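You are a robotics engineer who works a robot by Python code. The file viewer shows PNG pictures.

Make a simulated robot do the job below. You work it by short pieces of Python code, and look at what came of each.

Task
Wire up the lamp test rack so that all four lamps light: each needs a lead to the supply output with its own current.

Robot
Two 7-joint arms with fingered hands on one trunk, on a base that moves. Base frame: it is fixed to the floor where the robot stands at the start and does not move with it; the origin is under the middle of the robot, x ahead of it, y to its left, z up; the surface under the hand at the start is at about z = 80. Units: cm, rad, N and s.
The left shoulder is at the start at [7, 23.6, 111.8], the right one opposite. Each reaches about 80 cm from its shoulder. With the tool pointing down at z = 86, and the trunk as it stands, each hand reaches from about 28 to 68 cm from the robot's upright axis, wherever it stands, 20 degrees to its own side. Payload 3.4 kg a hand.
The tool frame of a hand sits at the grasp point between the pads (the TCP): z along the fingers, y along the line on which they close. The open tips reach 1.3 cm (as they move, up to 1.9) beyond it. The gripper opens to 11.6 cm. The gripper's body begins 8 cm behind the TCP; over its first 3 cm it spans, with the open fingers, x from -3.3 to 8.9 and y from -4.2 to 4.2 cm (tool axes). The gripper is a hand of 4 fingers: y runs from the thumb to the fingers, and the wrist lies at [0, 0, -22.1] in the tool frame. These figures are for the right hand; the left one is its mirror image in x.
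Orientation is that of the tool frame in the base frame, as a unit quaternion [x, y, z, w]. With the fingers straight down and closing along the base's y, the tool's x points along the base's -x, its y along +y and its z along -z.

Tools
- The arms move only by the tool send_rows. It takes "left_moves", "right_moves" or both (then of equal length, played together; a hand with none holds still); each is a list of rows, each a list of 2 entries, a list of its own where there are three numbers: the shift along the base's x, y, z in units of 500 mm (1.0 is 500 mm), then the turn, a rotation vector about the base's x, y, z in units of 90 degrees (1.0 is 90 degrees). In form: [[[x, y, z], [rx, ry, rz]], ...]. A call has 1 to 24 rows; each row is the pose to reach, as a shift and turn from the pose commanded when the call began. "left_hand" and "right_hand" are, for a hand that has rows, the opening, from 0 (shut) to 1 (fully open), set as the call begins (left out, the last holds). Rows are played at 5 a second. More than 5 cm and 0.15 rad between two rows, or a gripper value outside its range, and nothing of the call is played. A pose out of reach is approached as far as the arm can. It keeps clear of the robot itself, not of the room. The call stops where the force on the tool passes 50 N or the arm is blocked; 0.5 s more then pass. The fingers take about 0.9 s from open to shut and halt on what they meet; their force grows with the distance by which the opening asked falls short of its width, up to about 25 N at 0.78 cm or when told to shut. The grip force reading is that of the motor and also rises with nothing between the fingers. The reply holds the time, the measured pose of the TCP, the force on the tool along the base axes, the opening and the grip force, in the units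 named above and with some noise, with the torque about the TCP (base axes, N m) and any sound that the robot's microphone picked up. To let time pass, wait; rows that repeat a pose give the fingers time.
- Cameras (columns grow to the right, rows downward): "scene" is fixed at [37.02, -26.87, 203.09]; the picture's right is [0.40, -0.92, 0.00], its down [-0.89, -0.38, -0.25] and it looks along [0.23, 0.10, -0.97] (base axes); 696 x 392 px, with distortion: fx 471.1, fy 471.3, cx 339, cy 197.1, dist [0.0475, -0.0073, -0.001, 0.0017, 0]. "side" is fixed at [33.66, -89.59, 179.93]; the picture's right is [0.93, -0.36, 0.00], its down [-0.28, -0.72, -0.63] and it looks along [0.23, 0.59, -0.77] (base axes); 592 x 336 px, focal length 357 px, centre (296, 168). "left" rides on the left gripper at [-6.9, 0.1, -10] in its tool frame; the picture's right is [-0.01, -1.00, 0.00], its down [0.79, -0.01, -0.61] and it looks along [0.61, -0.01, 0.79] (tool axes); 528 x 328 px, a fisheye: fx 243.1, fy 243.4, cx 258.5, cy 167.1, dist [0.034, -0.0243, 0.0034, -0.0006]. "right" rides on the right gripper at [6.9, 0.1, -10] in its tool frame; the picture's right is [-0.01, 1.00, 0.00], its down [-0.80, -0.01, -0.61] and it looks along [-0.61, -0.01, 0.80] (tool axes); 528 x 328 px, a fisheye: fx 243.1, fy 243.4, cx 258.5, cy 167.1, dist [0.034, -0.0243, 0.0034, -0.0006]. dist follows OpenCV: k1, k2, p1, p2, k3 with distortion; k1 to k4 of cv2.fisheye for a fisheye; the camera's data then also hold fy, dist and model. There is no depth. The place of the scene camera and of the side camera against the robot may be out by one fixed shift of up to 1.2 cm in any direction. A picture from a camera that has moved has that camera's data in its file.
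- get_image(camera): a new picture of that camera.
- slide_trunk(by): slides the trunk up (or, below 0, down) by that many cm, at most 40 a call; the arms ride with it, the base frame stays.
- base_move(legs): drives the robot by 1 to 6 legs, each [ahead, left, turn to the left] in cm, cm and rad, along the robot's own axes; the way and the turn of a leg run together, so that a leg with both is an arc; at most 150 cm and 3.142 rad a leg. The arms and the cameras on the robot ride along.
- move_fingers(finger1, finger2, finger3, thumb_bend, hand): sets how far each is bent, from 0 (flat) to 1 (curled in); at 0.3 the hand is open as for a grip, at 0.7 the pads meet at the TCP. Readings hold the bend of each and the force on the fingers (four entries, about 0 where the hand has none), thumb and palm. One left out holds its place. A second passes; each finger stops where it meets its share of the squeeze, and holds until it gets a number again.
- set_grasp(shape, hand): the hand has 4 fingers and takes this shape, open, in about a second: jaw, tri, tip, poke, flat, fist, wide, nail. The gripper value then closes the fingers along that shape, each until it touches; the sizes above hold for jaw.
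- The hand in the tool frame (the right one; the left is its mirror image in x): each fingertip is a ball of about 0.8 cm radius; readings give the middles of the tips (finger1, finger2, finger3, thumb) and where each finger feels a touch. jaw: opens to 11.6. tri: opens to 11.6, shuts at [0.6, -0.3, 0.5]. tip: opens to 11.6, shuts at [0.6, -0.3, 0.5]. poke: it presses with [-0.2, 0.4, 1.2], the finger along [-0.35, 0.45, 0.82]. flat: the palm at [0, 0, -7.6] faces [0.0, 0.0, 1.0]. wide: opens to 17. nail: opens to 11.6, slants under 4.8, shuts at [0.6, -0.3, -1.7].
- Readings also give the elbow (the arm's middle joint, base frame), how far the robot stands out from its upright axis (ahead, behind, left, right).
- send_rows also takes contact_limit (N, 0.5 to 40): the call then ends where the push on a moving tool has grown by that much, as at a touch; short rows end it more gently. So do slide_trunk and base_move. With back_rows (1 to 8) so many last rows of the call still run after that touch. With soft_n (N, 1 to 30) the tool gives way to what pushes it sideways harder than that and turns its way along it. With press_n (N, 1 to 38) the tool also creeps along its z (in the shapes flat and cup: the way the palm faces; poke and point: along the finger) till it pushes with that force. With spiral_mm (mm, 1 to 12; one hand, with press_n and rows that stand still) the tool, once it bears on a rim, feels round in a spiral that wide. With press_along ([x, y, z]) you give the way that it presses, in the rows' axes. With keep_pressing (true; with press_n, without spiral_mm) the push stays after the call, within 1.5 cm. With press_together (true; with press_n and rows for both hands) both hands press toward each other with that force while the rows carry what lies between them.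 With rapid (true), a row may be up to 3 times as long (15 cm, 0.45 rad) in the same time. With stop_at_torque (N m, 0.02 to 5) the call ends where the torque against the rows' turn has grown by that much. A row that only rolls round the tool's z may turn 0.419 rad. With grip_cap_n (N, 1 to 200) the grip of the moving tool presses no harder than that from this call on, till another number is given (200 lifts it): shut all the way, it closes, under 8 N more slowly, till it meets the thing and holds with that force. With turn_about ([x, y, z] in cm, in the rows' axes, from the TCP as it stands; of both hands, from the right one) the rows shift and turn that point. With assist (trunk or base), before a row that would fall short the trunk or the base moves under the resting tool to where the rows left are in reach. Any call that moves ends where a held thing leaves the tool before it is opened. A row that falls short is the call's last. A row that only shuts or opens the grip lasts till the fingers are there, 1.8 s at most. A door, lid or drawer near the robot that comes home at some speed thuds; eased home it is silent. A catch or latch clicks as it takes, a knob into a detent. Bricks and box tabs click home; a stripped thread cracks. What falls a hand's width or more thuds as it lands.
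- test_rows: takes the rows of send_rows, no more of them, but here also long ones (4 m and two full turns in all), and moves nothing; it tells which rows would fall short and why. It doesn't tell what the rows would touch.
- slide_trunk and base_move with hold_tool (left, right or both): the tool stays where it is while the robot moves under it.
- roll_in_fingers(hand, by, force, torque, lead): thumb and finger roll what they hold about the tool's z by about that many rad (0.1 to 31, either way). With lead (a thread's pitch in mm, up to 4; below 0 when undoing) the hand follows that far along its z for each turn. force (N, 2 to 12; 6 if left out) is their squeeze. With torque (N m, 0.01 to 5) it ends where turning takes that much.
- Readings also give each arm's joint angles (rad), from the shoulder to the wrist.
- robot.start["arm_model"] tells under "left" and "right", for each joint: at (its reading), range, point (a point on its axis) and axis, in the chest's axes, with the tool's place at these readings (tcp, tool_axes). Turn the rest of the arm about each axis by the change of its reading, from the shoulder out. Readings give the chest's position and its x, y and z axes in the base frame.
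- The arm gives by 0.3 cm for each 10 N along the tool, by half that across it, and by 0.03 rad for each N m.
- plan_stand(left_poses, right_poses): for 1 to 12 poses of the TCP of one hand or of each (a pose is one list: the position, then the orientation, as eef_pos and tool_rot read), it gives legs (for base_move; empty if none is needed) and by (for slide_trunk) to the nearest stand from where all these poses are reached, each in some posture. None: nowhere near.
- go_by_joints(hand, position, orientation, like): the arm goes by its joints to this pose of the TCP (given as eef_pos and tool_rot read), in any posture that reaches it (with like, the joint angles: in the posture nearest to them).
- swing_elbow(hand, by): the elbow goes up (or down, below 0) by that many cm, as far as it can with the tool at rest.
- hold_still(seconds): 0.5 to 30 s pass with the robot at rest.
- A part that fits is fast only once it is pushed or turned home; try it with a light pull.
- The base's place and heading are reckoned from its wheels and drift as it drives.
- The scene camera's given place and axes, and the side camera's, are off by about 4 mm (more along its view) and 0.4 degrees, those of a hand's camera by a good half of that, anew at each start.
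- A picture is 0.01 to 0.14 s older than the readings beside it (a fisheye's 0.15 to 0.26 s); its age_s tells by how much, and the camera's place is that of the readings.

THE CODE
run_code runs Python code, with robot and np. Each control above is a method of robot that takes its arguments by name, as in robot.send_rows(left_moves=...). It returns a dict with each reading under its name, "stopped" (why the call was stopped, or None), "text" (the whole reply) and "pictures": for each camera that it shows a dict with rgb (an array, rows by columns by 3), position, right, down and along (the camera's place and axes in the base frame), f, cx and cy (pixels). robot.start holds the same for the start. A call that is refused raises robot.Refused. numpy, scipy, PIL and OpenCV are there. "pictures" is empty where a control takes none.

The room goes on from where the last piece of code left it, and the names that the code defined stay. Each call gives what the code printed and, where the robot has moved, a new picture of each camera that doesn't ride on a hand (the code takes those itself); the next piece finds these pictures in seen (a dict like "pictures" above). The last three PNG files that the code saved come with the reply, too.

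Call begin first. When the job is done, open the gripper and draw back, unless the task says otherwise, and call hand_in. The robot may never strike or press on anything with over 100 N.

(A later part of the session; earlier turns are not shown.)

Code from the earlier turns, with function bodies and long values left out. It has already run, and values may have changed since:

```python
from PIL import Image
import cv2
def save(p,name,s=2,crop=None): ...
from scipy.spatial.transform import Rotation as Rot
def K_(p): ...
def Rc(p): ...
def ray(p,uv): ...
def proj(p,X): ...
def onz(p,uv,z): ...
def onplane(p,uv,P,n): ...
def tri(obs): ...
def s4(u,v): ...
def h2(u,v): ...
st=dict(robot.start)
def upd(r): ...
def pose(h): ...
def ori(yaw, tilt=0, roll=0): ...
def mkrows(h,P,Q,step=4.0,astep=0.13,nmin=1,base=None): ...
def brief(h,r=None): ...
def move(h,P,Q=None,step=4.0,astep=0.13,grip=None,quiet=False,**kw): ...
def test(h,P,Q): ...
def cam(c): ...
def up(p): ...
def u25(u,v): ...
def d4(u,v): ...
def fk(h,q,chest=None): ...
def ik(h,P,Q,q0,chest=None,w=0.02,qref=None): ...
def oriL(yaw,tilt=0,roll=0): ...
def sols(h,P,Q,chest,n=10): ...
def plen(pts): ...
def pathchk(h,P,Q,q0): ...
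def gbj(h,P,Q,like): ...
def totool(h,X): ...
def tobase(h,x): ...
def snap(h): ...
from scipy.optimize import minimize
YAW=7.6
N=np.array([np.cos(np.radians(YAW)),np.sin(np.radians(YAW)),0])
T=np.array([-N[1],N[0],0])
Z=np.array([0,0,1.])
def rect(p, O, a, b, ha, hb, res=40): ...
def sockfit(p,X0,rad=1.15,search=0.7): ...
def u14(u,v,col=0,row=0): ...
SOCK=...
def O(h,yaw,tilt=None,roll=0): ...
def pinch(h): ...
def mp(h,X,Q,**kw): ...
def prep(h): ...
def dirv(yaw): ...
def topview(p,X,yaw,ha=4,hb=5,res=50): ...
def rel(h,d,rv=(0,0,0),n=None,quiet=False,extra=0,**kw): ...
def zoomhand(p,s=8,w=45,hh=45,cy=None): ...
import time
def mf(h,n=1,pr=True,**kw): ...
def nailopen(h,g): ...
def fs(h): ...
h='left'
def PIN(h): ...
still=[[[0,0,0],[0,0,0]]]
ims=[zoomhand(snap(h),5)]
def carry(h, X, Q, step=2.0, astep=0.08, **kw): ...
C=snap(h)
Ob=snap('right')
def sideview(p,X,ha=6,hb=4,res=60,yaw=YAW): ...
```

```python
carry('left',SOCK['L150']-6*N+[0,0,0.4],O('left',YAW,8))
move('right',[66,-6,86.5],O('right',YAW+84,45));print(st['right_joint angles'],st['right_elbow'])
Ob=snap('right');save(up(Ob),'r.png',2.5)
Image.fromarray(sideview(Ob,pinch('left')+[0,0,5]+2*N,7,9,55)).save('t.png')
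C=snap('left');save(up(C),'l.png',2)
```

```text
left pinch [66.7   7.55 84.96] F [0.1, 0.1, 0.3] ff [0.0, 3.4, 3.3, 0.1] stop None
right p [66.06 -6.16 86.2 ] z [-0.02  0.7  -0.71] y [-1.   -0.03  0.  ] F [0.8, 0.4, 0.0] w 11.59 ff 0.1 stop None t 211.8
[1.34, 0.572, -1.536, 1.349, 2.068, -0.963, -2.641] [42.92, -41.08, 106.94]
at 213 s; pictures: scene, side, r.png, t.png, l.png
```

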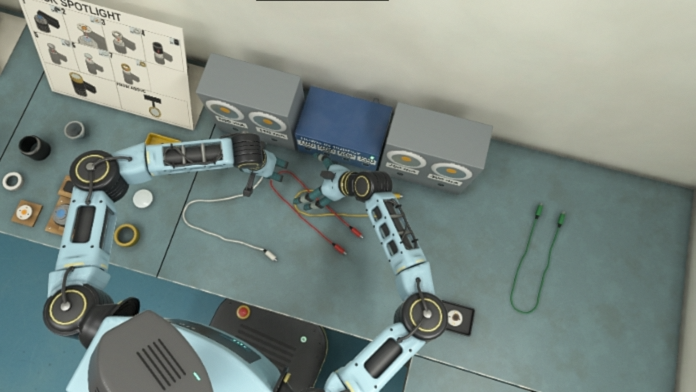

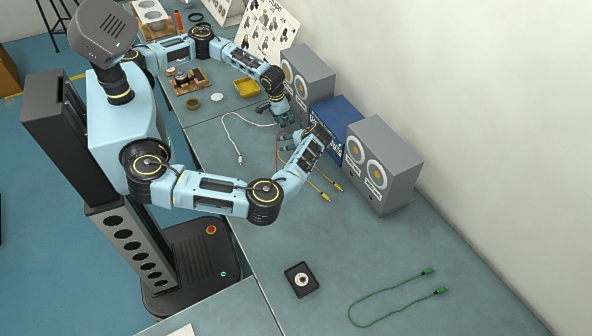

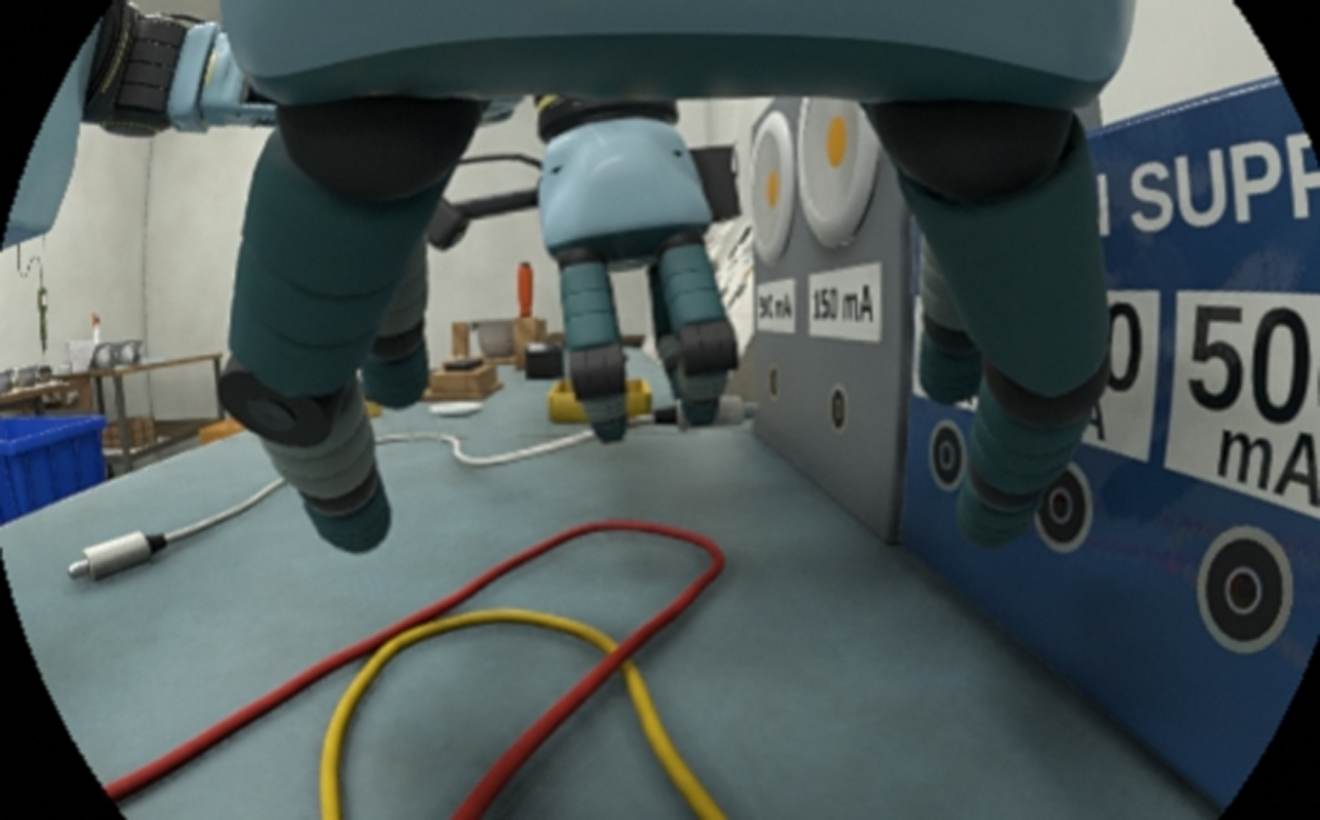

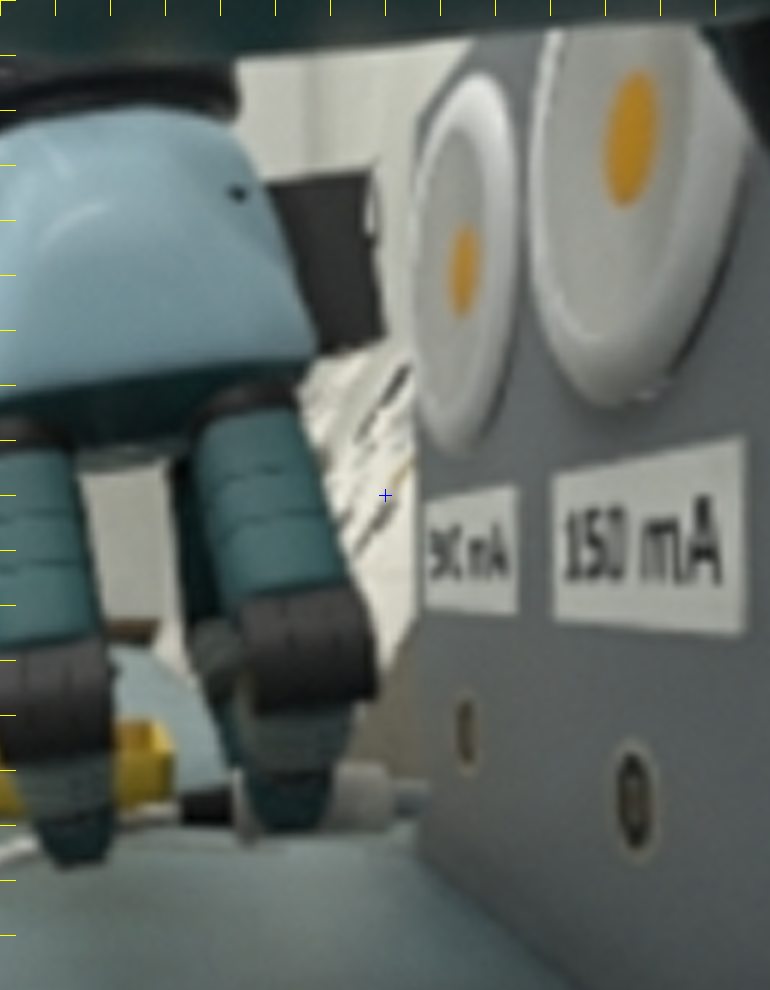

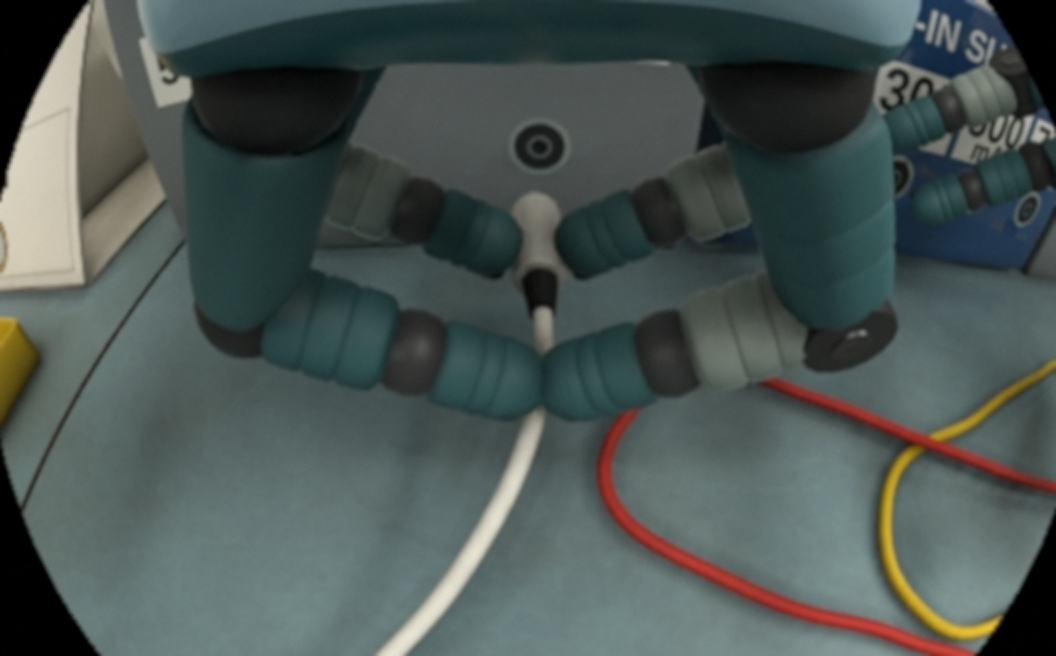

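```python
ims=[zoomhand(C,5)]
fs('left');print(st['left_finger_force'],st['left_grip_width'])
upd(robot.hold_still(seconds=3));ims.append(zoomhand(snap('left'),5));fs('left')
r=upd(robot.send_rows(left_moves=still*5,left_hand=0.0,grip_cap_n=12));fs('left');print(st['left_finger_force'],r['stopped'])
ims.append(zoomhand(snap('left'),5));fs('left')
Image.fromarray(np.hstack(ims)).save('t.png')
print(r['text'])
```

```text
tips [[1.85, 1.18, -1.81], [1.95, -1.1, -1.76]] [0.0, 3.5, 3.2, 0.1] [None, [1.84, 0.6, -1.47], [1.83, -0.56, -1.57], None] [-0.3, 0.5, -0.5]
5.6 0.01
  tips [[1.85, 1.18, -1.81], [1.95, -1.1, -1.76]] [0.0, 3.4, 3.3, 0.0] [None, [1.83, 0.57, -1.44], [1.91, -0.47, -1.58], None] [0.2, 0.7, -0.4]
  tips [[1.85, 1.18, -1.81], [1.95, -1.1, -1.76]] [0.1, 3.4, 3.4, 0.1] [None, [1.8, 0.59, -1.52], [1.9, -0.5, -1.62], None] [-0.4, 0.7, -0.7]
4.9 None
  tips [[1.85, 1.18, -1.81], [1.95, -1.1, -1.76]] [0.0, 3.5, 3.3, 0.1] [None, [1.79, 0.56, -1.58], [1.87, -0.45, -1.63], None] [0.6, 0.1, -1.1]
time_s: 217.3
left_eef_pos: [65.07, 7.35, 82.97]
left_tool_rot: [0.995, 0.065, 0.072, -0.006]
left_ft_force: [-0.4, 0.7, -0.7]
left_mean force: [0.05, -0.13, -0.06]
left_torque: [0.0, 0.01, -0.04]
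left_grip_width: 0.01
left_finger_force: 4.9
left_shape: nail
left_bend: [0.75, 0.73, 0.74, 0.56]
left_finger forces: [0.1, 3.4, 3.4, 0.1, 0.0, 0.0]
left_fingertips: [[-1.93, 0.77, -1.7], [1.85, 1.18, -1.81], [1.95, -1.1, -1.76], [-1.98, -0.47, -1.69]]
left_touch: [-, [1.8, 0.59, -1.52], [1.9, -0.5, -1.62], -]
left_joint angles: [1.424, 0.567, -1.599, 1.574, 1.312, -1.407, -0.407]
left_elbow: [43.28, 31.07, 108.57]
right_eef_pos: [66.06, -6.17, 86.21]
right_tool_rot: [0.664, -0.645, -0.272, -0.264]
right_ft_force: [-1.3, 0.1, 1.0]
right_mean force: [-0.31, -0.09, -0.29]
right_torque: [0.02, 0.01, -0.01]
right_grip_width: 11.59
right_finger_force: 0.0
right_shape: jaw
right_bend: [0.3, 0.29, 0.3, 0.27]
right_finger forces: [0.0, 0.0, 0.0, 0.1, 0.0, 0.0]
right_fingertips: [[1.92, 6.6, 0.35], [-1.86, 6.71, 0.46], [-1.84, -6.58, 0.4], [1.92, -6.56, 0.45]]
right_joint angles: [1.34, 0.574, -1.534, 1.351, 2.068, -0.962, -2.641]
right_elbow: [42.92, -41.08, 106.94]
left joints allow a turn about the tool's z of: [2.618, -3.491]
trunk travel left (down, up): [-62.6, 31.4]
robot x, y, heading: [12.06, -4.55, -0.0]
stands out: [61.7, 26.3, 42.3, 42.7]
chest position: [12.15, -4.88, 112.31]
chest axes: [[1.0, 0.0013, -0.0034], [-0.0013, 1.0, 0.0], [0.0034, 0.0, 1.0]]
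at 218 s; pictures: scene, side, t.png
```

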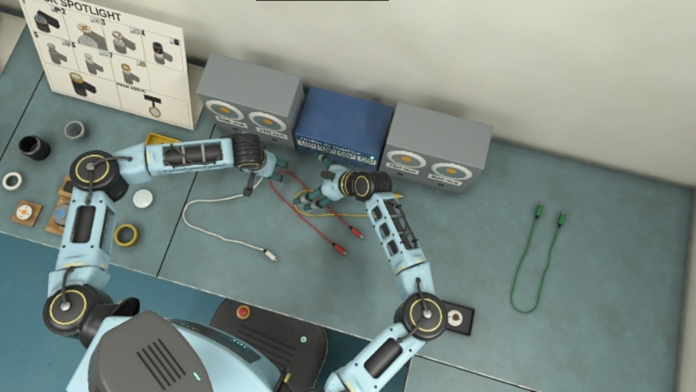

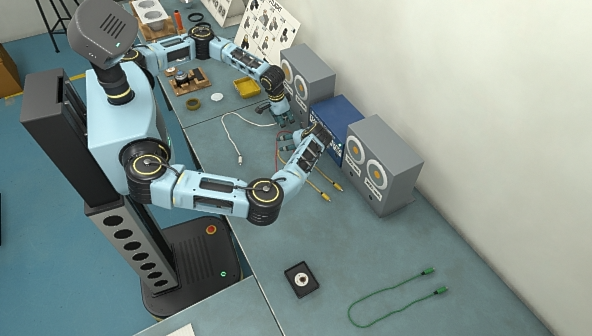

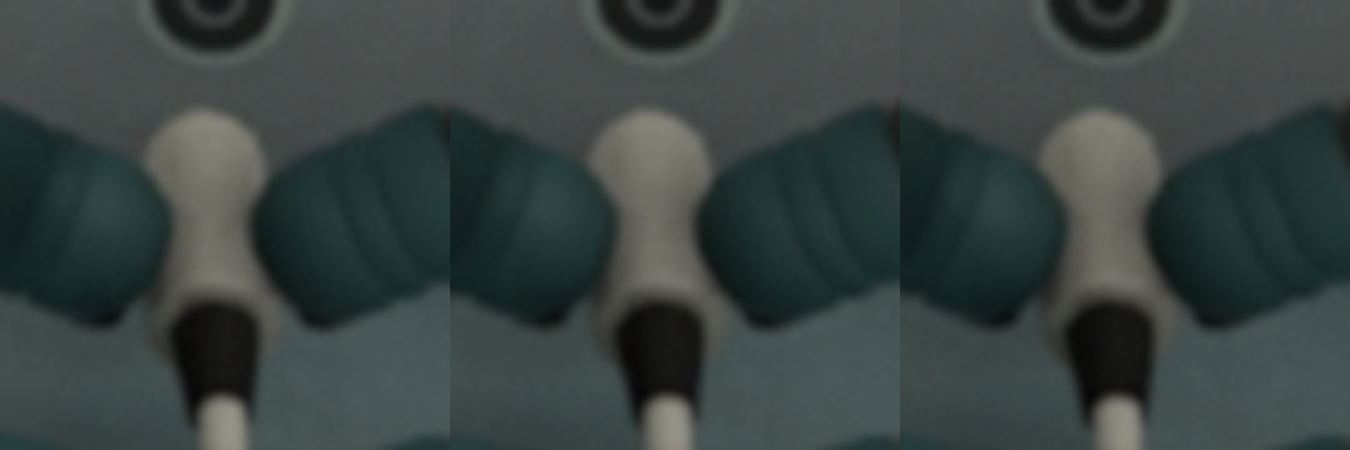

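```python
move('right',[66.3,-3.5,85.5],O('right',YAW+82,40),quiet=True)
carry('left',SOCK['L150']-3.8*N+[0,0,0.3],O('left',YAW-2.5,9),step=0.6)
def views(h,S0,name='t.png',obs=True):
    o='right' if h=='left' else 'left'
    C=snap(h);Xs,uv,c=sockfit(C,S0,search=0.5)
    a=topview(C,Xs-2*N,YAW,2.5,4,90);cv2.line(a,(225,0),(225,720),(0,255,0),1)
    ims=[a];Ob=None
    if obs:
        Ob=cam(o);b=sideview(Ob,S0-2*N,4,4,90);ims.append(b)
    Image.fromarray(np.hstack(ims)).save(name)
    print('socket in own cam',Xs,round(c,2),'pinch rel (n,t,z)',np.array([(pinch(h)-Xs)@v for v in(N,T,Z)]));return C,Ob
C,Ob=views('left',SOCK['L150'])
save(up(Ob),'r.png',2)
```

```text
left pinch [68.97  7.85 84.74] F [-1.0, -0.8, 1.4] ff [0.0, 2.8, 2.6, 0.0] stop None
socket in own cam [72.62  8.52 84.66] 0.18 pinch rel (n,t,z) [-3.69 -0.19  0.09]
at 221 s; pictures: scene, side, t.png, r.png
```

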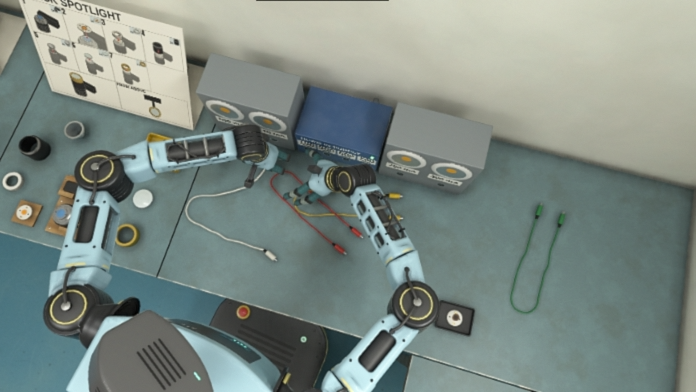

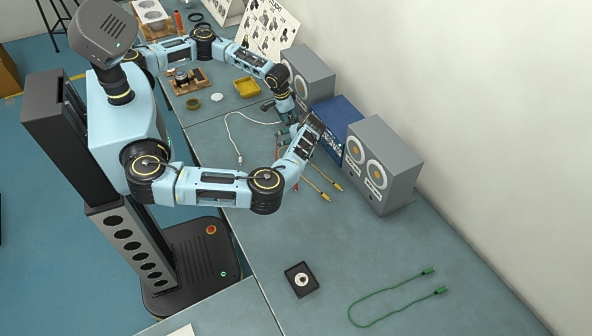

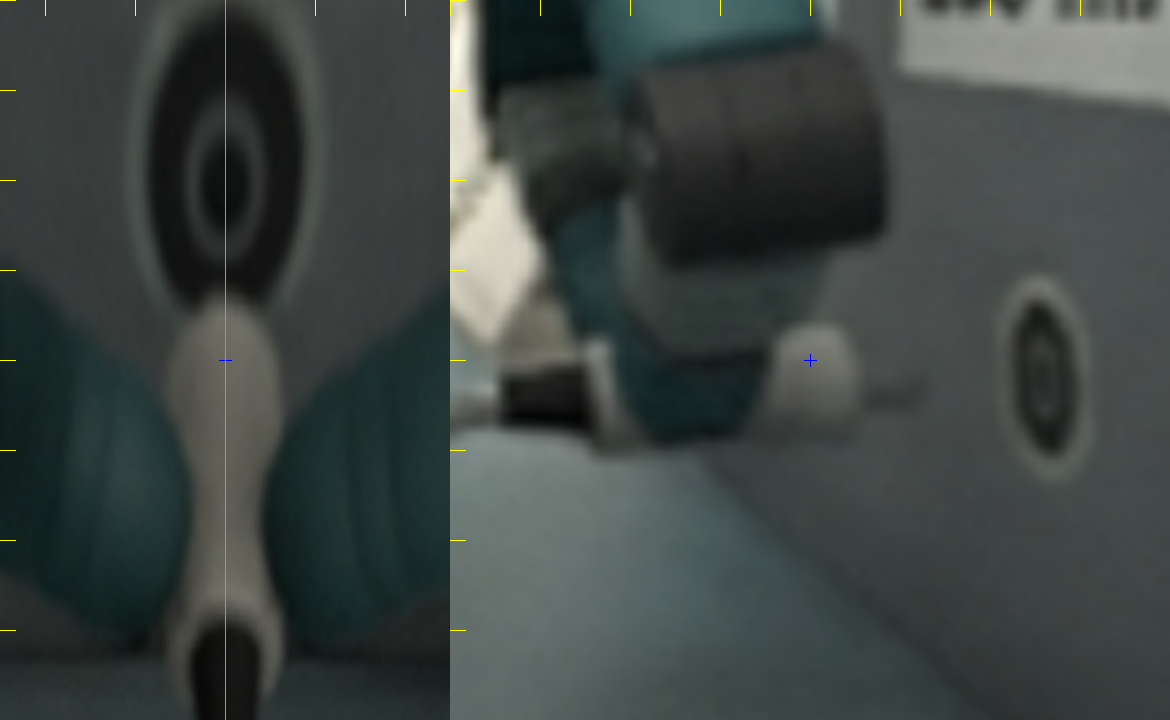

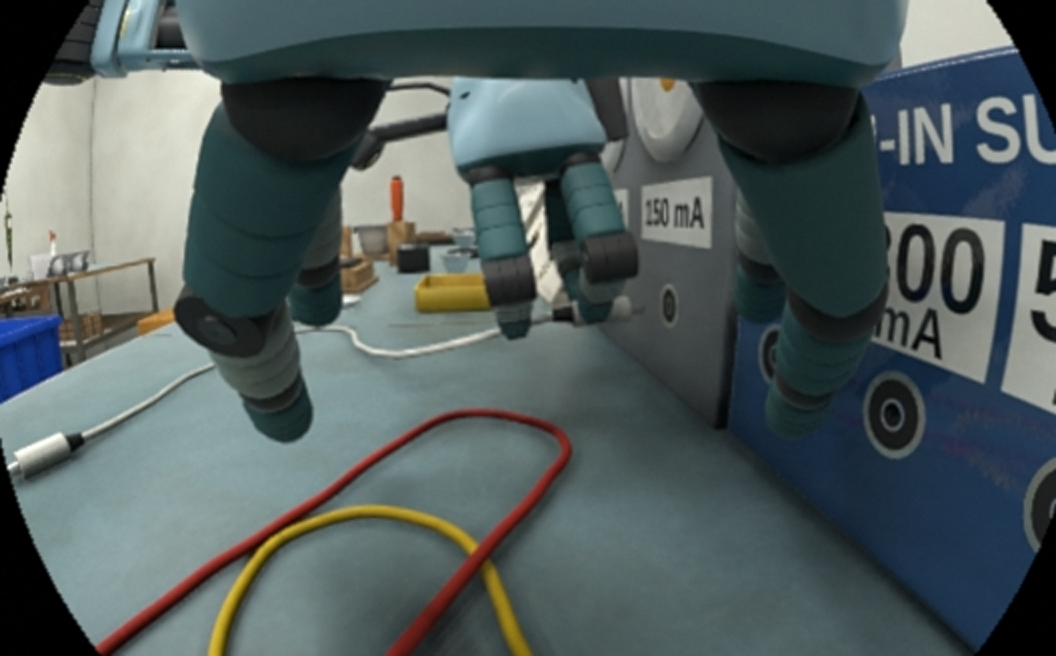

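```python
rel('left',0.9*N,n=3)
r=rel('left',0.9*N,n=9,contact_limit=2.0);fs('left')
C,Ob=views('left',SOCK['L150']);print(st['left_mean force'])
save(up(Ob),'r.png',2)
```

```text
left pinch [69.63  8.15 84.87] F [0.4, -0.6, 0.0] ff [0.0, 2.8, 2.6, 0.0, 0.0, 0.0] stop None
left pinch [70.16  8.08 84.77] F [-1.3, 0.0, -0.6] ff [0.0, 1.8, 1.6, 0.1, 0.1, 0.0] stop stopped in row 8 (left hand): the force on the tool changed by as much as was asked; the commanded pose now lies on the row's line, as far along as the tool got
  tips [[1.91, 1.1, -1.91], [1.89, -0.92, -1.89]] [0.0, 1.8, 1.6, 0.1] [None, [1.74, 0.63, -1.42], [1.89, -0.42, -1.41], None] [-1.3, 0.0, -0.6]
socket in own cam [72.61  8.59 83.85] 0.25 pinch rel (n,t,z) [-2.5  -0.16  0.92]
[-1.13, -0.07, 0.03]
at 225 s; pictures: scene, side, t.png, r.png
```

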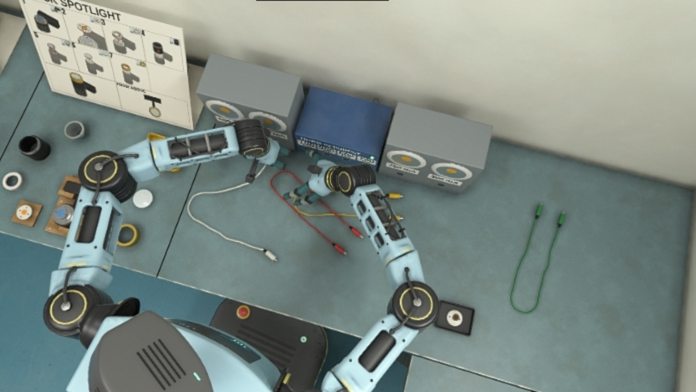

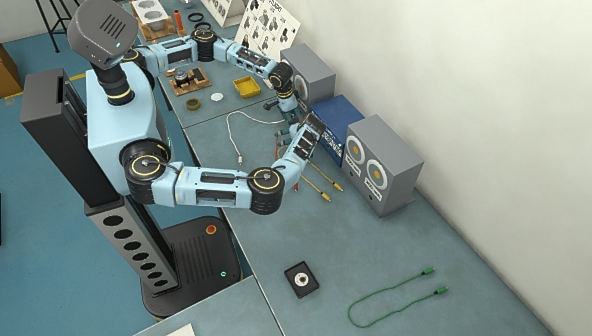

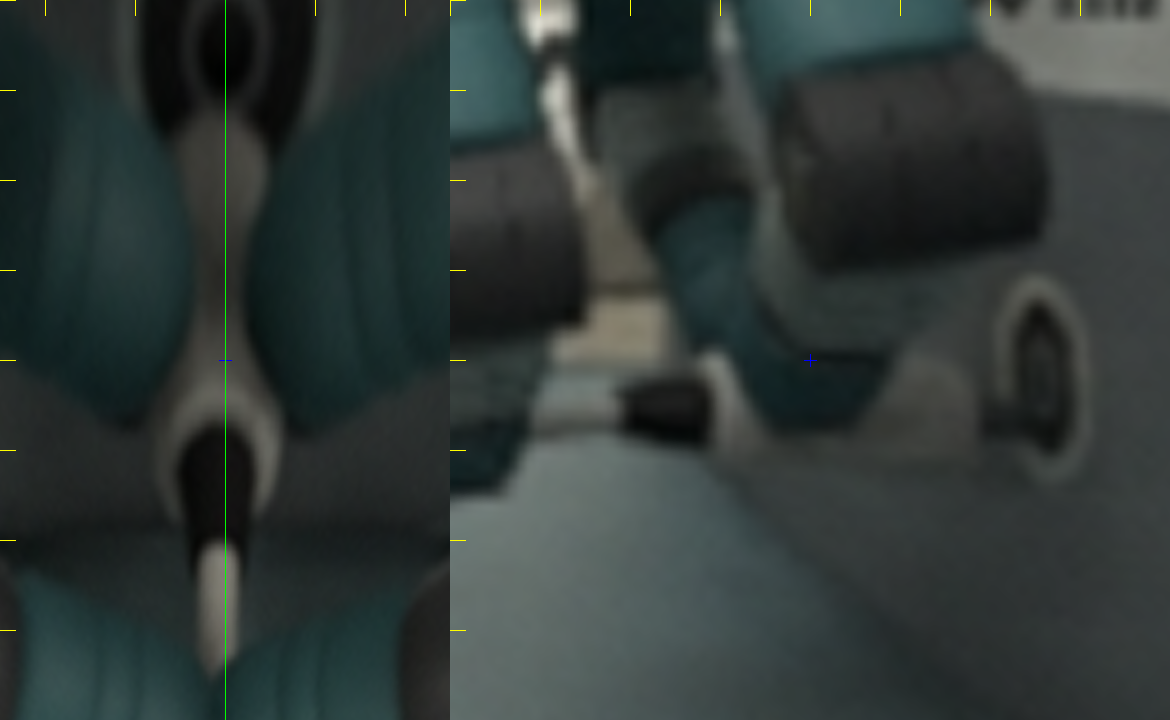

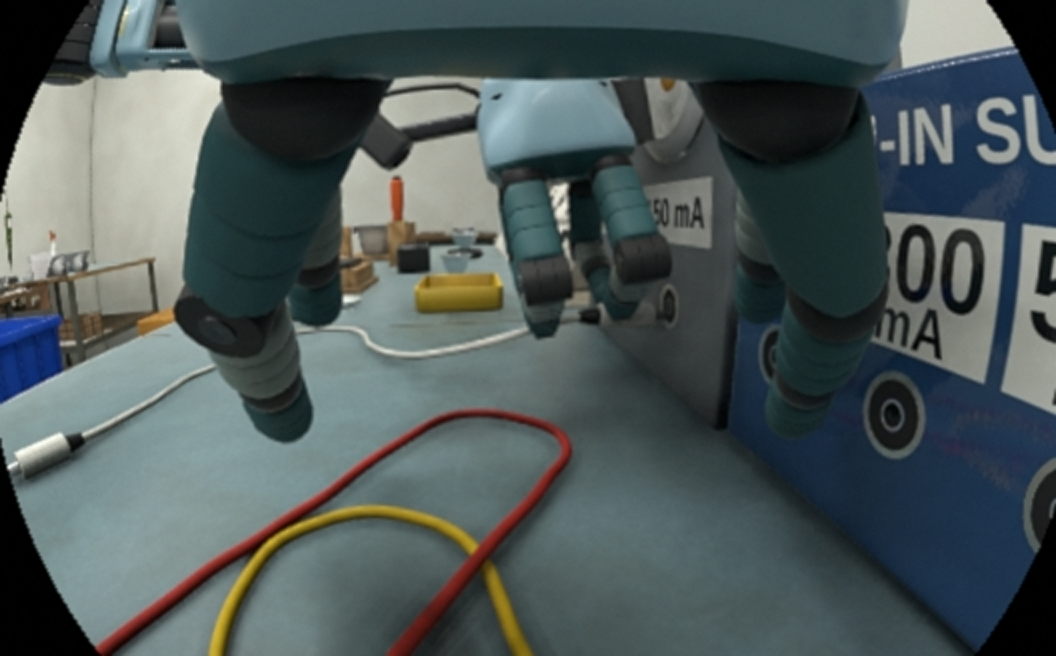

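```python
h='left'
rel(h,-1.5*N,n=2)
carry(h,[63.5,10,81.6],O(h,YAW,0),step=2.5);fs(h)
r=rel(h,[0,0,-0.8],n=4,contact_limit=2.0)
upd(robot.send_rows(left_moves=still*3,left_hand=0.21))
rel(h,[0,0,2.7],n=2)
C=snap(h);save(up(C),'l.png',2)
```

```text
left pinch [68.76  7.99 84.7 ] F [-0.7, 0.2, -0.3] ff [0.0, 0.2, 0.1, 0.0, 0.1, 0.1] stop None
left pinch [63.52 10.07 81.69] F [0.5, -0.1, 1.9] ff [0.0, 2.2, 1.7, 0.0] stop None
  tips [[1.92, 0.77, -1.99], [1.86, -0.72, -2.03]] [0.0, 2.2, 1.7, 0.0] [None, [1.6, 0.35, -1.34], [2.09, -0.36, -1.27], None] [0.5, -0.1, 1.9]
left pinch [63.49 10.06 81.69] F [0.2, 0.4, -0.2] ff [0.0, 1.8, 1.0, 0.0, 0.0, 0.0] stop stopped in row 3 (left hand): the force on the tool changed by as much as was asked; the commanded pose now lies on the row's line, as far along as the tool got
left pinch [63.55  9.99 84.39] F [-0.8, 0.4, -0.7] ff [0.0, 0.1, 0.0, 0.1, 0.0, 0.0] stop None
at 231 s; pictures: scene, side, l.png
```

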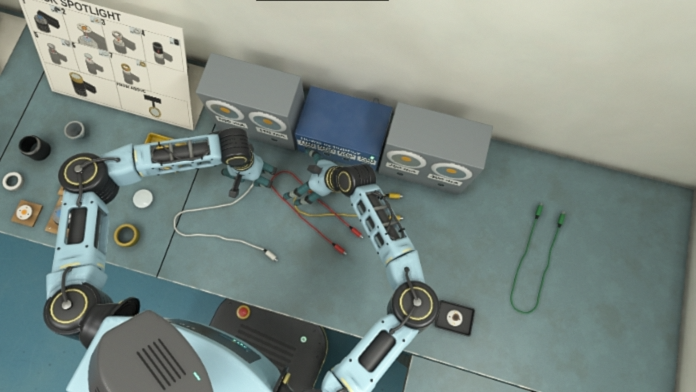

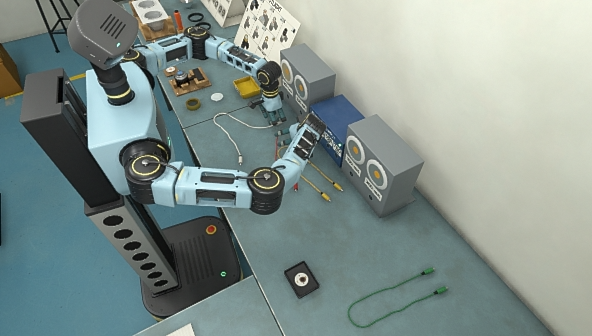

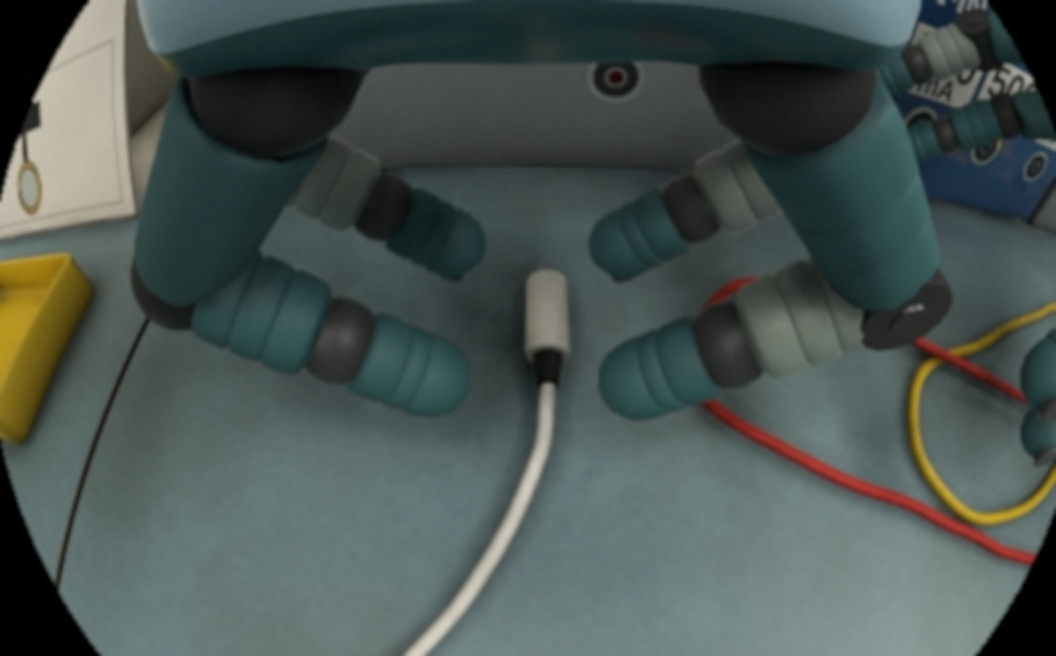

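```python
PR=0.64;PL=2.85;ZT=79.95
def plug_parts(F,yaw,pitch=0):
    a=dirv(yaw)*np.cos(np.radians(pitch))+Z*np.sin(np.radians(pitch))
    u=np.cross(Z,a);u/=np.linalg.norm(u);v=np.cross(a,u)
    th=np.linspace(0,2*np.pi,24,endpoint=False);c=np.cos(th)[:,None]*u+np.sin(th)[:,None]*v
    def ring(s,r): return F-s*a+r*c
    return [np.vstack([ring(-0.8,0.1),ring(-0.6,0.22),ring(0,0.22)]),np.vstack([ring(0,PR),ring(PL,PR)]),ring(PL,PR),np.vstack([ring(PL,0.45),ring(PL+1,0.3)]),np.vstack([ring(PL+1,0.22),ring(PL+1.5,0.22)])]
def render(p,F,yaw,pitch,box,ss=4):
    x0,y0,x1,y1=box;lab=np.zeros(((y1-y0)*ss,(x1-x0)*ss),np.uint8)
    for k,P in enumerate(plug_parts(F,yaw,pitch)):
        uv=((proj(p,P)-[x0,y0]+.5)*ss-.5)*16
        cv2.fillConvexPoly(lab,cv2.convexHull(uv.astype(np.int32)),k+1,8,4)
    M=np.stack([cv2.resize((lab==k).astype(np.float32),(x1-x0,y1-y0),interpolation=cv2.INTER_AREA) for k in range(6)],-1)
    return cv2.GaussianBlur(M,(0,0),0.9)
def fingermask(p,box):
    h=p['hand'];P,Q=p['tcp'];x0,y0,x1,y1=box;m=np.zeros((y1-y0,x1-x0),np.uint8)
    for t in p['tips']:
        t=np.array(t);t2=t+np.array([0,np.sign(t[1])*3,-1.1])
        a=proj(p,P+Q.apply(t));b=proj(p,P+Q.apply(t2));d=np.linalg.norm(P+Q.apply(t)-p['position'])
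        cv2.line(m,tuple(int(round(v)) for v in a-[x0,y0]),tuple(int(round(v)) for v in b-[x0,y0]),1,int(2*243*1.0/d))
    return m==0
def snap(h):
    upd(robot.hold_still(seconds=0.5));p=cam(h);p['tcp']=pose(h);p['hand']=h;p['tips']=np.array(st[h+'_fingertips']);return p
def plugfit(p,F0,yaw0,free='xyw',pitch0=0,search=0.8,mask=True):
    F=np.array(F0,float);yaw=yaw0;pitch=pitch0
    for it,marg in enumerate((int(8+search*16),6)):
        uv=proj(p,np.vstack(plug_parts(F,yaw,pitch)))
        box=[max(0,int(uv[:,0].min())-marg-3),max(0,int(uv[:,1].min())-marg-3),min(528,int(uv[:,0].max())+marg+3),min(328,int(uv[:,1].max())+marg+3)]
        I=p['rgb'][box[1]:box[3],box[0]:box[2]].astype(float)
        M0=render(p,F,yaw,pitch,box);W=cv2.dilate((M0[...,0]<0.5).astype(np.uint8),cv2.getStructuringElement(cv2.MORPH_ELLIPSE,(2*marg+1,2*marg+1)))>0
        if mask: W&=fingermask(p,box)
        Y=I[W];a=dirv(yaw);l=np.cross(Z,a)
        Y=np.c_[Y.mean(1),3*(Y[:,0]-Y[:,1]),3*(Y[:,2]-Y[:,1])]
        def par(x):
            d=dict(zip(free,x));return F+a*d.get('x',0)+l*d.get('y',0)+Z*d.get('z',0),yaw+d.get('w',0)*15,pitch+d.get('p',0)*15
        def cost(x):
            M=render(p,*par(x),box)[W];c=np.linalg.solve(M.T@M+1e-3*np.eye(6),M.T@Y);return ((M@c-Y)**2).mean()
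        x0=np.zeros(len(free))
        if it==0 and search>0:
            g=np.arange(-search,search+.01,0.2)
            x0=min((np.r_[i,j,np.zeros(len(free)-2)] for i in g for j in g),key=cost)
        s=minimize(cost,x0,method='Nelder-Mead',options=dict(xatol=.005,fatol=.01,initial_simplex=np.vstack([x0,x0+0.15*np.eye(len(free))])))
        F,yaw,pitch=par(s.x)
    sc=6;im=cv2.resize(p['rgb'],None,fx=sc,fy=sc,interpolation=cv2.INTER_CUBIC)
    for P in plug_parts(F,yaw,pitch):
        cv2.polylines(im,[cv2.convexHull(((proj(p,P)+.5)*sc-.5).astype(np.int32))],True,(255,0,255),1)
    c=((proj(p,F-1.7*dirv(yaw))+.5)*sc).astype(int);im=np.pad(im,((400,400),(400,400),(0,0)))
    im=im[c[1]+400-300:c[1]+400+300,c[0]+400-200:c[0]+400+200][::-1,::-1].copy()
    return F,yaw,pitch,s.fun,im
C=snap(h)
t=time.time();F,yw,_,c,im=plugfit(C,[65,10,ZT+PR],YAW);print(F,yw,c,time.time()-t)
Image.fromarray(im).save('t.png')
```

```text
[65.2  10.19 80.59] 7.768700659733706 128.01675134144222 3.050705671310425
at 232 s; pictures: scene, side, t.png
```

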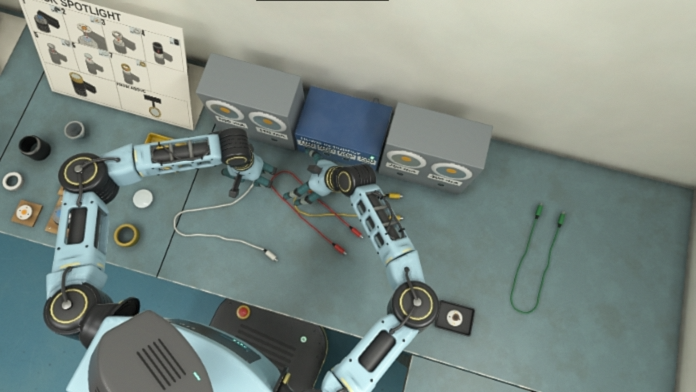

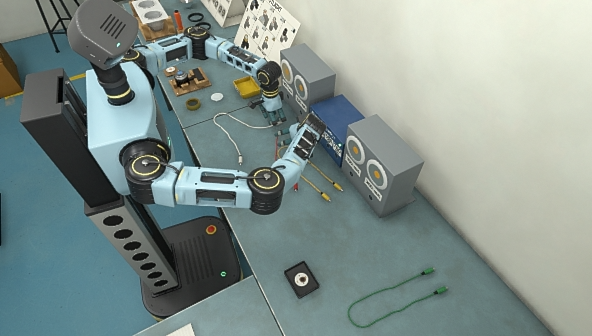

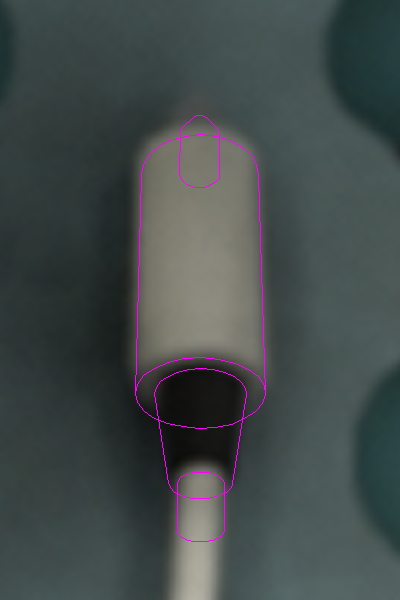

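```python
PL=2.95;PR=0.66
F,yw,_,c,im=plugfit(C,F,yw,search=0)
def offs(h):
    t=st.get(h+'_touch');tp=np.array(st[h+'_fingertips'])
    if t and t[1] is not None and t[2] is not None:
        d=[np.array(t[i])-tp[i] for i in(1,2)]
        print('   dz',round((d[0][2]+d[1][2])/2,2),'tipz',round(tp[1:3,2].mean(),2),'touchz',round((t[1][2]+t[2][2])/2,2),'gap',round(tp[1,1]-tp[2,1],2),'ff',st[h+'_finger forces'][:5],'motor',st[h+'_finger_force'],'F',st[h+'_ft_force'])
    else: print('   no touch',st[h+'_finger forces'],t)
Xp=F-1.9*dirv(yw)
mp(h,[Xp[0],Xp[1],81.4],O(h,yw,-3),grip=0.17)
r=rel(h,[0,0,-1.0],n=10,contact_limit=2.0);fs(h)
r=upd(robot.send_rows(left_moves=still*4,press_n=7));fs(h);print(pinch(h))
r=upd(robot.send_rows(left_moves=still*6,press_n=7,left_hand=0.0,grip_cap_n=5));print(r['stopped'],st['left_fingertips']);fs(h);print(pinch(h));offs(h)
ims=[zoomhand(snap(h),5)]
rel(h,[0,0,1.2],n=2);ims.append(zoomhand(snap(h),5));offs(h)
def wig(h,n=24):
    rows=[[[0.8*np.sin(2*np.pi*(i+1)/12)/50,0,0],[0,0,0]] for i in range(n)]
    return upd(robot.send_rows(**{h+'_moves':rows}))
for i in range(4):
    wig(h);offs(h);ims.append(zoomhand(snap(h),5))
Image.fromarray(np.vstack([np.hstack(ims[:3]),np.hstack(ims[3:])])).save('t.png')
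```

```text
left p [61.37  9.75 79.85] z [-0.05 -0.   -1.  ] y [ 0.13 -0.99 -0.  ] F [0.2, -0.6, 0.1] w 1.94 ff 0.0 stop None t 232.6
left pinch [63.2   9.71 80.95] F [0.2, 0.0, 0.4] ff [0.1, 0.4, 0.4, 0.0, 0.1, 0.0] stop stopped in row 8 (left hand): the force on the tool changed by as much as was asked; the commanded pose now lies on the row's line, as far along as the tool got
  tips [[1.93, 1.83, -1.69], [1.88, -1.75, -1.7]] [0.1, 0.4, 0.4, 0.0] [None, [2.29, 1.57, -0.82], [2.2, -1.62, -0.79], None] [0.2, 0.0, 0.4]
  tips [[1.94, 1.78, -1.8], [1.89, -1.8, -1.89]] [0.0, 2.1, 3.7, 0.0] [None, [2.34, 1.51, -0.89], [2.31, -1.5, -0.86], None] [0.1, 1.2, 6.3]
[63.2   9.86 80.82]
None [[-1.84, 0.68, -1.6], [1.88, 1.22, -1.83], [1.89, -1.17, -1.87], [-1.89, -0.48, -1.59]]
  tips [[1.88, 1.22, -1.83], [1.89, -1.17, -1.87]] [0.1, 5.1, 5.4, 0.0] [None, [1.99, 0.67, -1.52], [2.06, -0.73, -1.58], None] [-0.2, -1.2, 6.5]
[63.2   9.84 80.81]
   dz 0.3 tipz -1.85 touchz -1.55 gap 2.39 ff [0.1, 5.1, 5.4, 0.0, 0.0] motor 4.9 F [-0.2, -1.2, 6.5]
left pinch [63.14  9.81 82.  ] F [-0.4, 0.0, 0.0] ff [0.0, 3.4, 3.3, 0.0, 0.1, 0.0] stop None
   dz 0.29 tipz -1.85 touchz -1.56 gap 2.39 ff [0.1, 3.4, 3.3, 0.1, 0.0] motor 4.8 F [-0.6, -0.9, 0.3]
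   dz 0.24 tipz -1.85 touchz -1.61 gap 2.39 ff [0.0, 3.4, 3.3, 0.0, 0.0] motor 5.4 F [-0.6, -0.5, -0.3]
   dz 0.24 tipz -1.85 touchz -1.6 gap 2.39 ff [0.0, 3.3, 3.3, 0.0, 0.0] motor 5.1 F [0.8, -0.4, -0.7]
   dz 0.31 tipz -1.85 touchz -1.54 gap 2.39 ff [0.1, 3.2, 3.3, 0.0, 0.0] motor 5.1 F [0.4, 0.9, -0.9]
   dz 0.28 tipz -1.85 touchz -1.58 gap 2.39 ff [0.0, 3.3, 3.2, 0.0, 0.1] motor 5.2 F [-0.4, 0.5, 0.4]
at 263 s; pictures: scene, side, t.png
```

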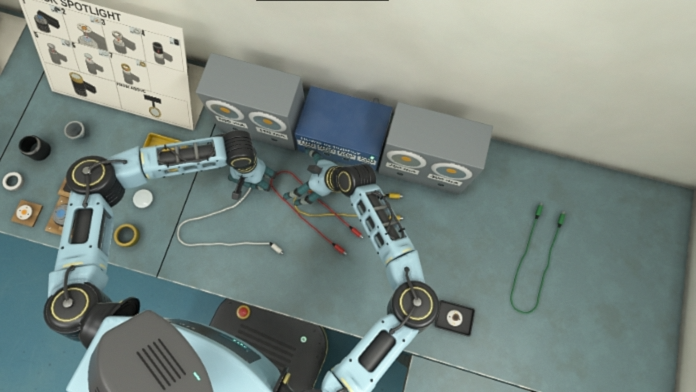

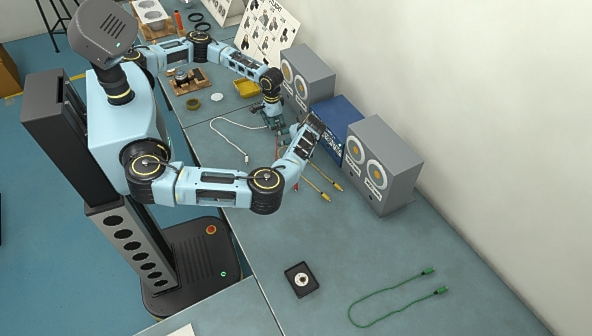

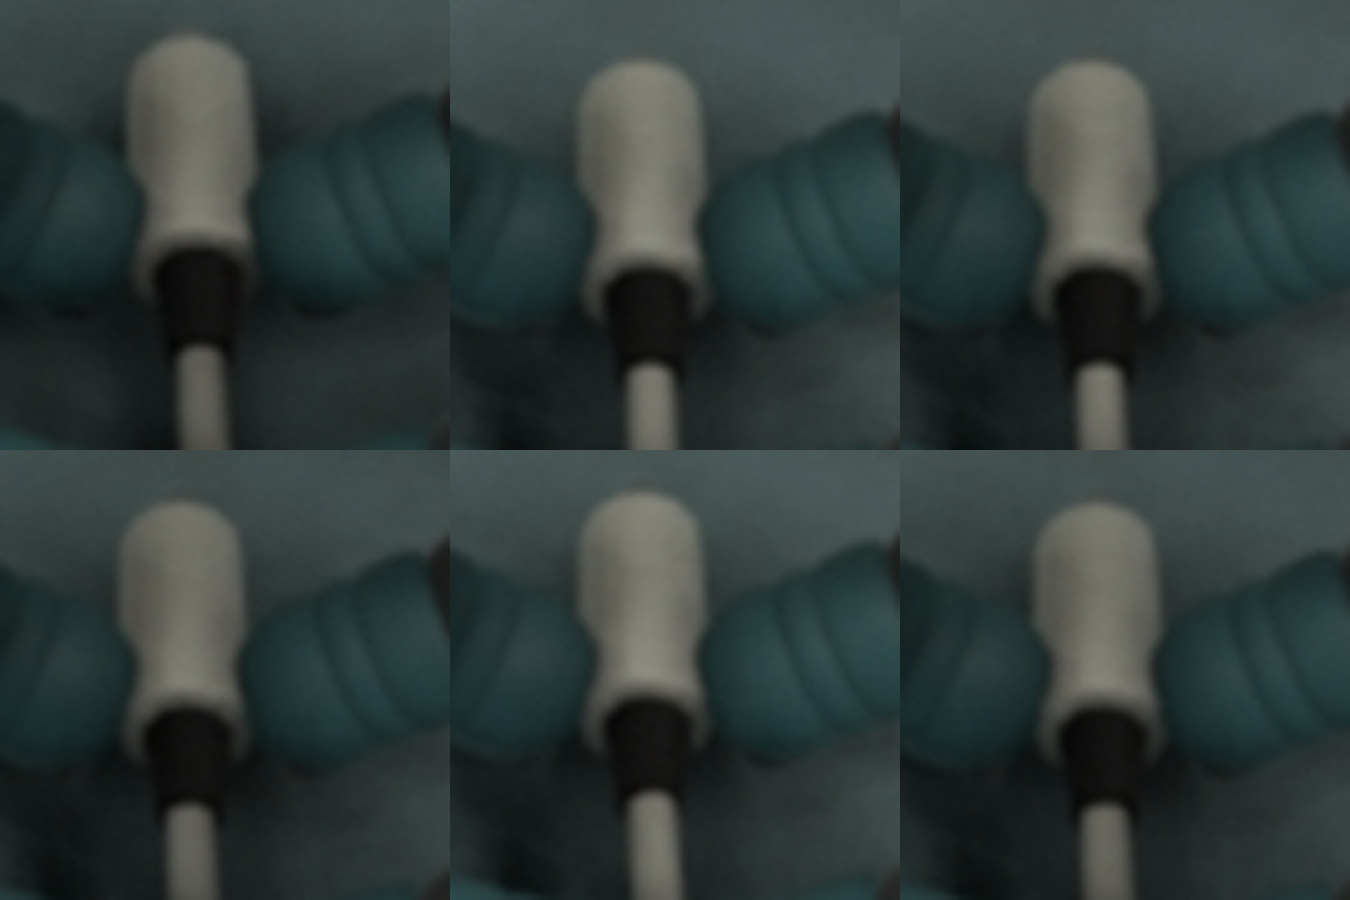

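```python
carry(h,SOCK['L150']-7*N+[0,0,0.6],O(h,YAW,0));offs(h)
C=snap(h);Ob=snap('right')
def inhand(C,F0=None):
    h=C['hand'];P,Q=C['tcp'];X=P+Q.apply(PIN(h));a=Q.apply([1 if h=='left' else -1,0,0]);yaw=np.degrees(np.arctan2(a[1],a[0]))
    return X,yaw,np.degrees(np.arcsin(a[2]))
X,y0,p0=inhand(C)
F,yw,pt,c,im=plugfit(C,X+2*dirv(y0)-[0,0,0.4],y0,'xyzwp',p0,search=0.2);print('own',F-X,yw,pt,c)
Image.fromarray(np.hstack([im,sideview(Ob,X,5,3,100)])).save('t.png')
```

```text
left pinch [65.74  7.72 85.11] F [0.1, 0.9, -0.3] ff [0.0, 3.2, 3.2, 0.0] stop None
   dz 0.26 tipz -1.85 touchz -1.58 gap 2.39 ff [0.0, 3.2, 3.2, 0.0, 0.0] motor 5.0 F [0.1, 0.9, -0.3]
own [1.85 0.41 0.21] 10.121695980327608 -1.6863927073131515 89.42977010908389
at 266 s; pictures: scene, side, t.png
```

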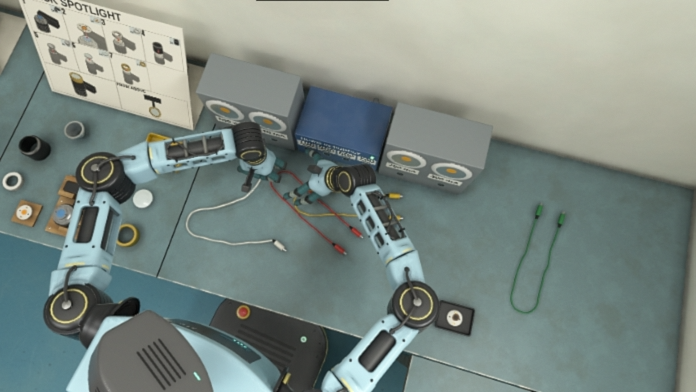

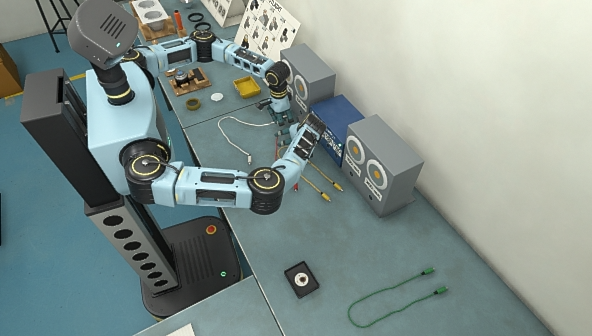

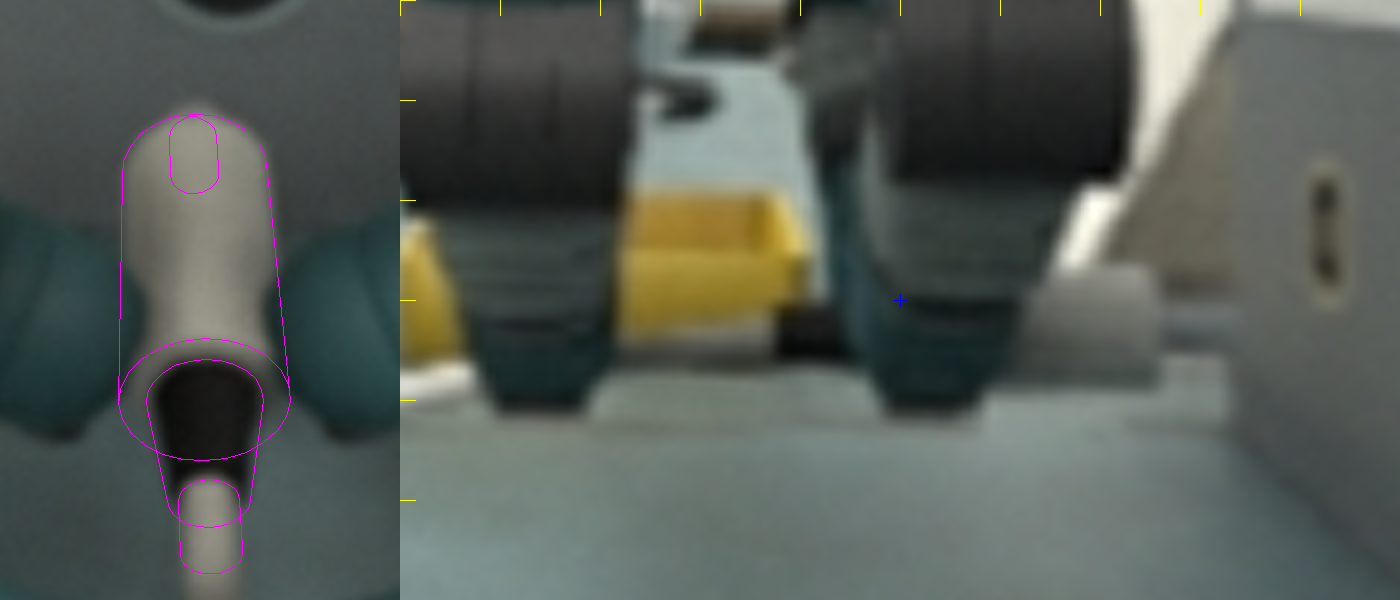

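```python
carry(h,SOCK['L150']-3.7*N+[0,0,-0.3],O(h,YAW-2.5,6),step=0.6)
def views(h,S0,name='t.png',obs=True,gain=1.6):
    o='right' if h=='left' else 'left'
    C=snap(h);Xs,uv,c=sockfit(C,S0,search=0.3,rad=0.7)
    if c>0.25: Xs=S0
    a=topview(C,Xs-2*N,YAW,2.5,4,90);cv2.line(a,(225,0),(225,720),(0,255,0),1)
    ims=[a];Ob=None
    if obs:
        Ob=cam(o);acc=[Ob['rgb'].astype(float)]+[cam(o)['rgb'].astype(float) for i in range(3)];Ob['rgb']=np.mean(acc,0).astype(np.uint8)
        b=sideview(Ob,S0-1.5*N,3.5,2.25,160);ims.append(b)
    Image.fromarray(np.clip(np.hstack(ims)*gain,0,255).astype(np.uint8)).save(name)
    print('socket in own cam',Xs,round(c,2),'pinch rel (n,t,z)',np.array([(pinch(h)-S0)@v for v in(N,T,Z)]),'meanF',st[h+'_mean force']);return C,Ob
C,Ob=views(h,SOCK['L150']);offs(h)
```

```text
left pinch [68.98  7.77 84.22] F [0.8, 0.2, -0.9] ff [0.0, 3.2, 3.1, 0.1] stop None
socket in own cam [72.62  8.5  84.55] 0.5 pinch rel (n,t,z) [-3.66 -0.25 -0.31] meanF [-0.03, -0.06, -0.11]
   dz 0.27 tipz -1.85 touchz -1.58 gap 2.39 ff [0.1, 3.2, 3.2, 0.0, 0.1] motor 4.3 F [0.2, 0.1, -0.1]
at 270 s; pictures: scene, side, t.png
```

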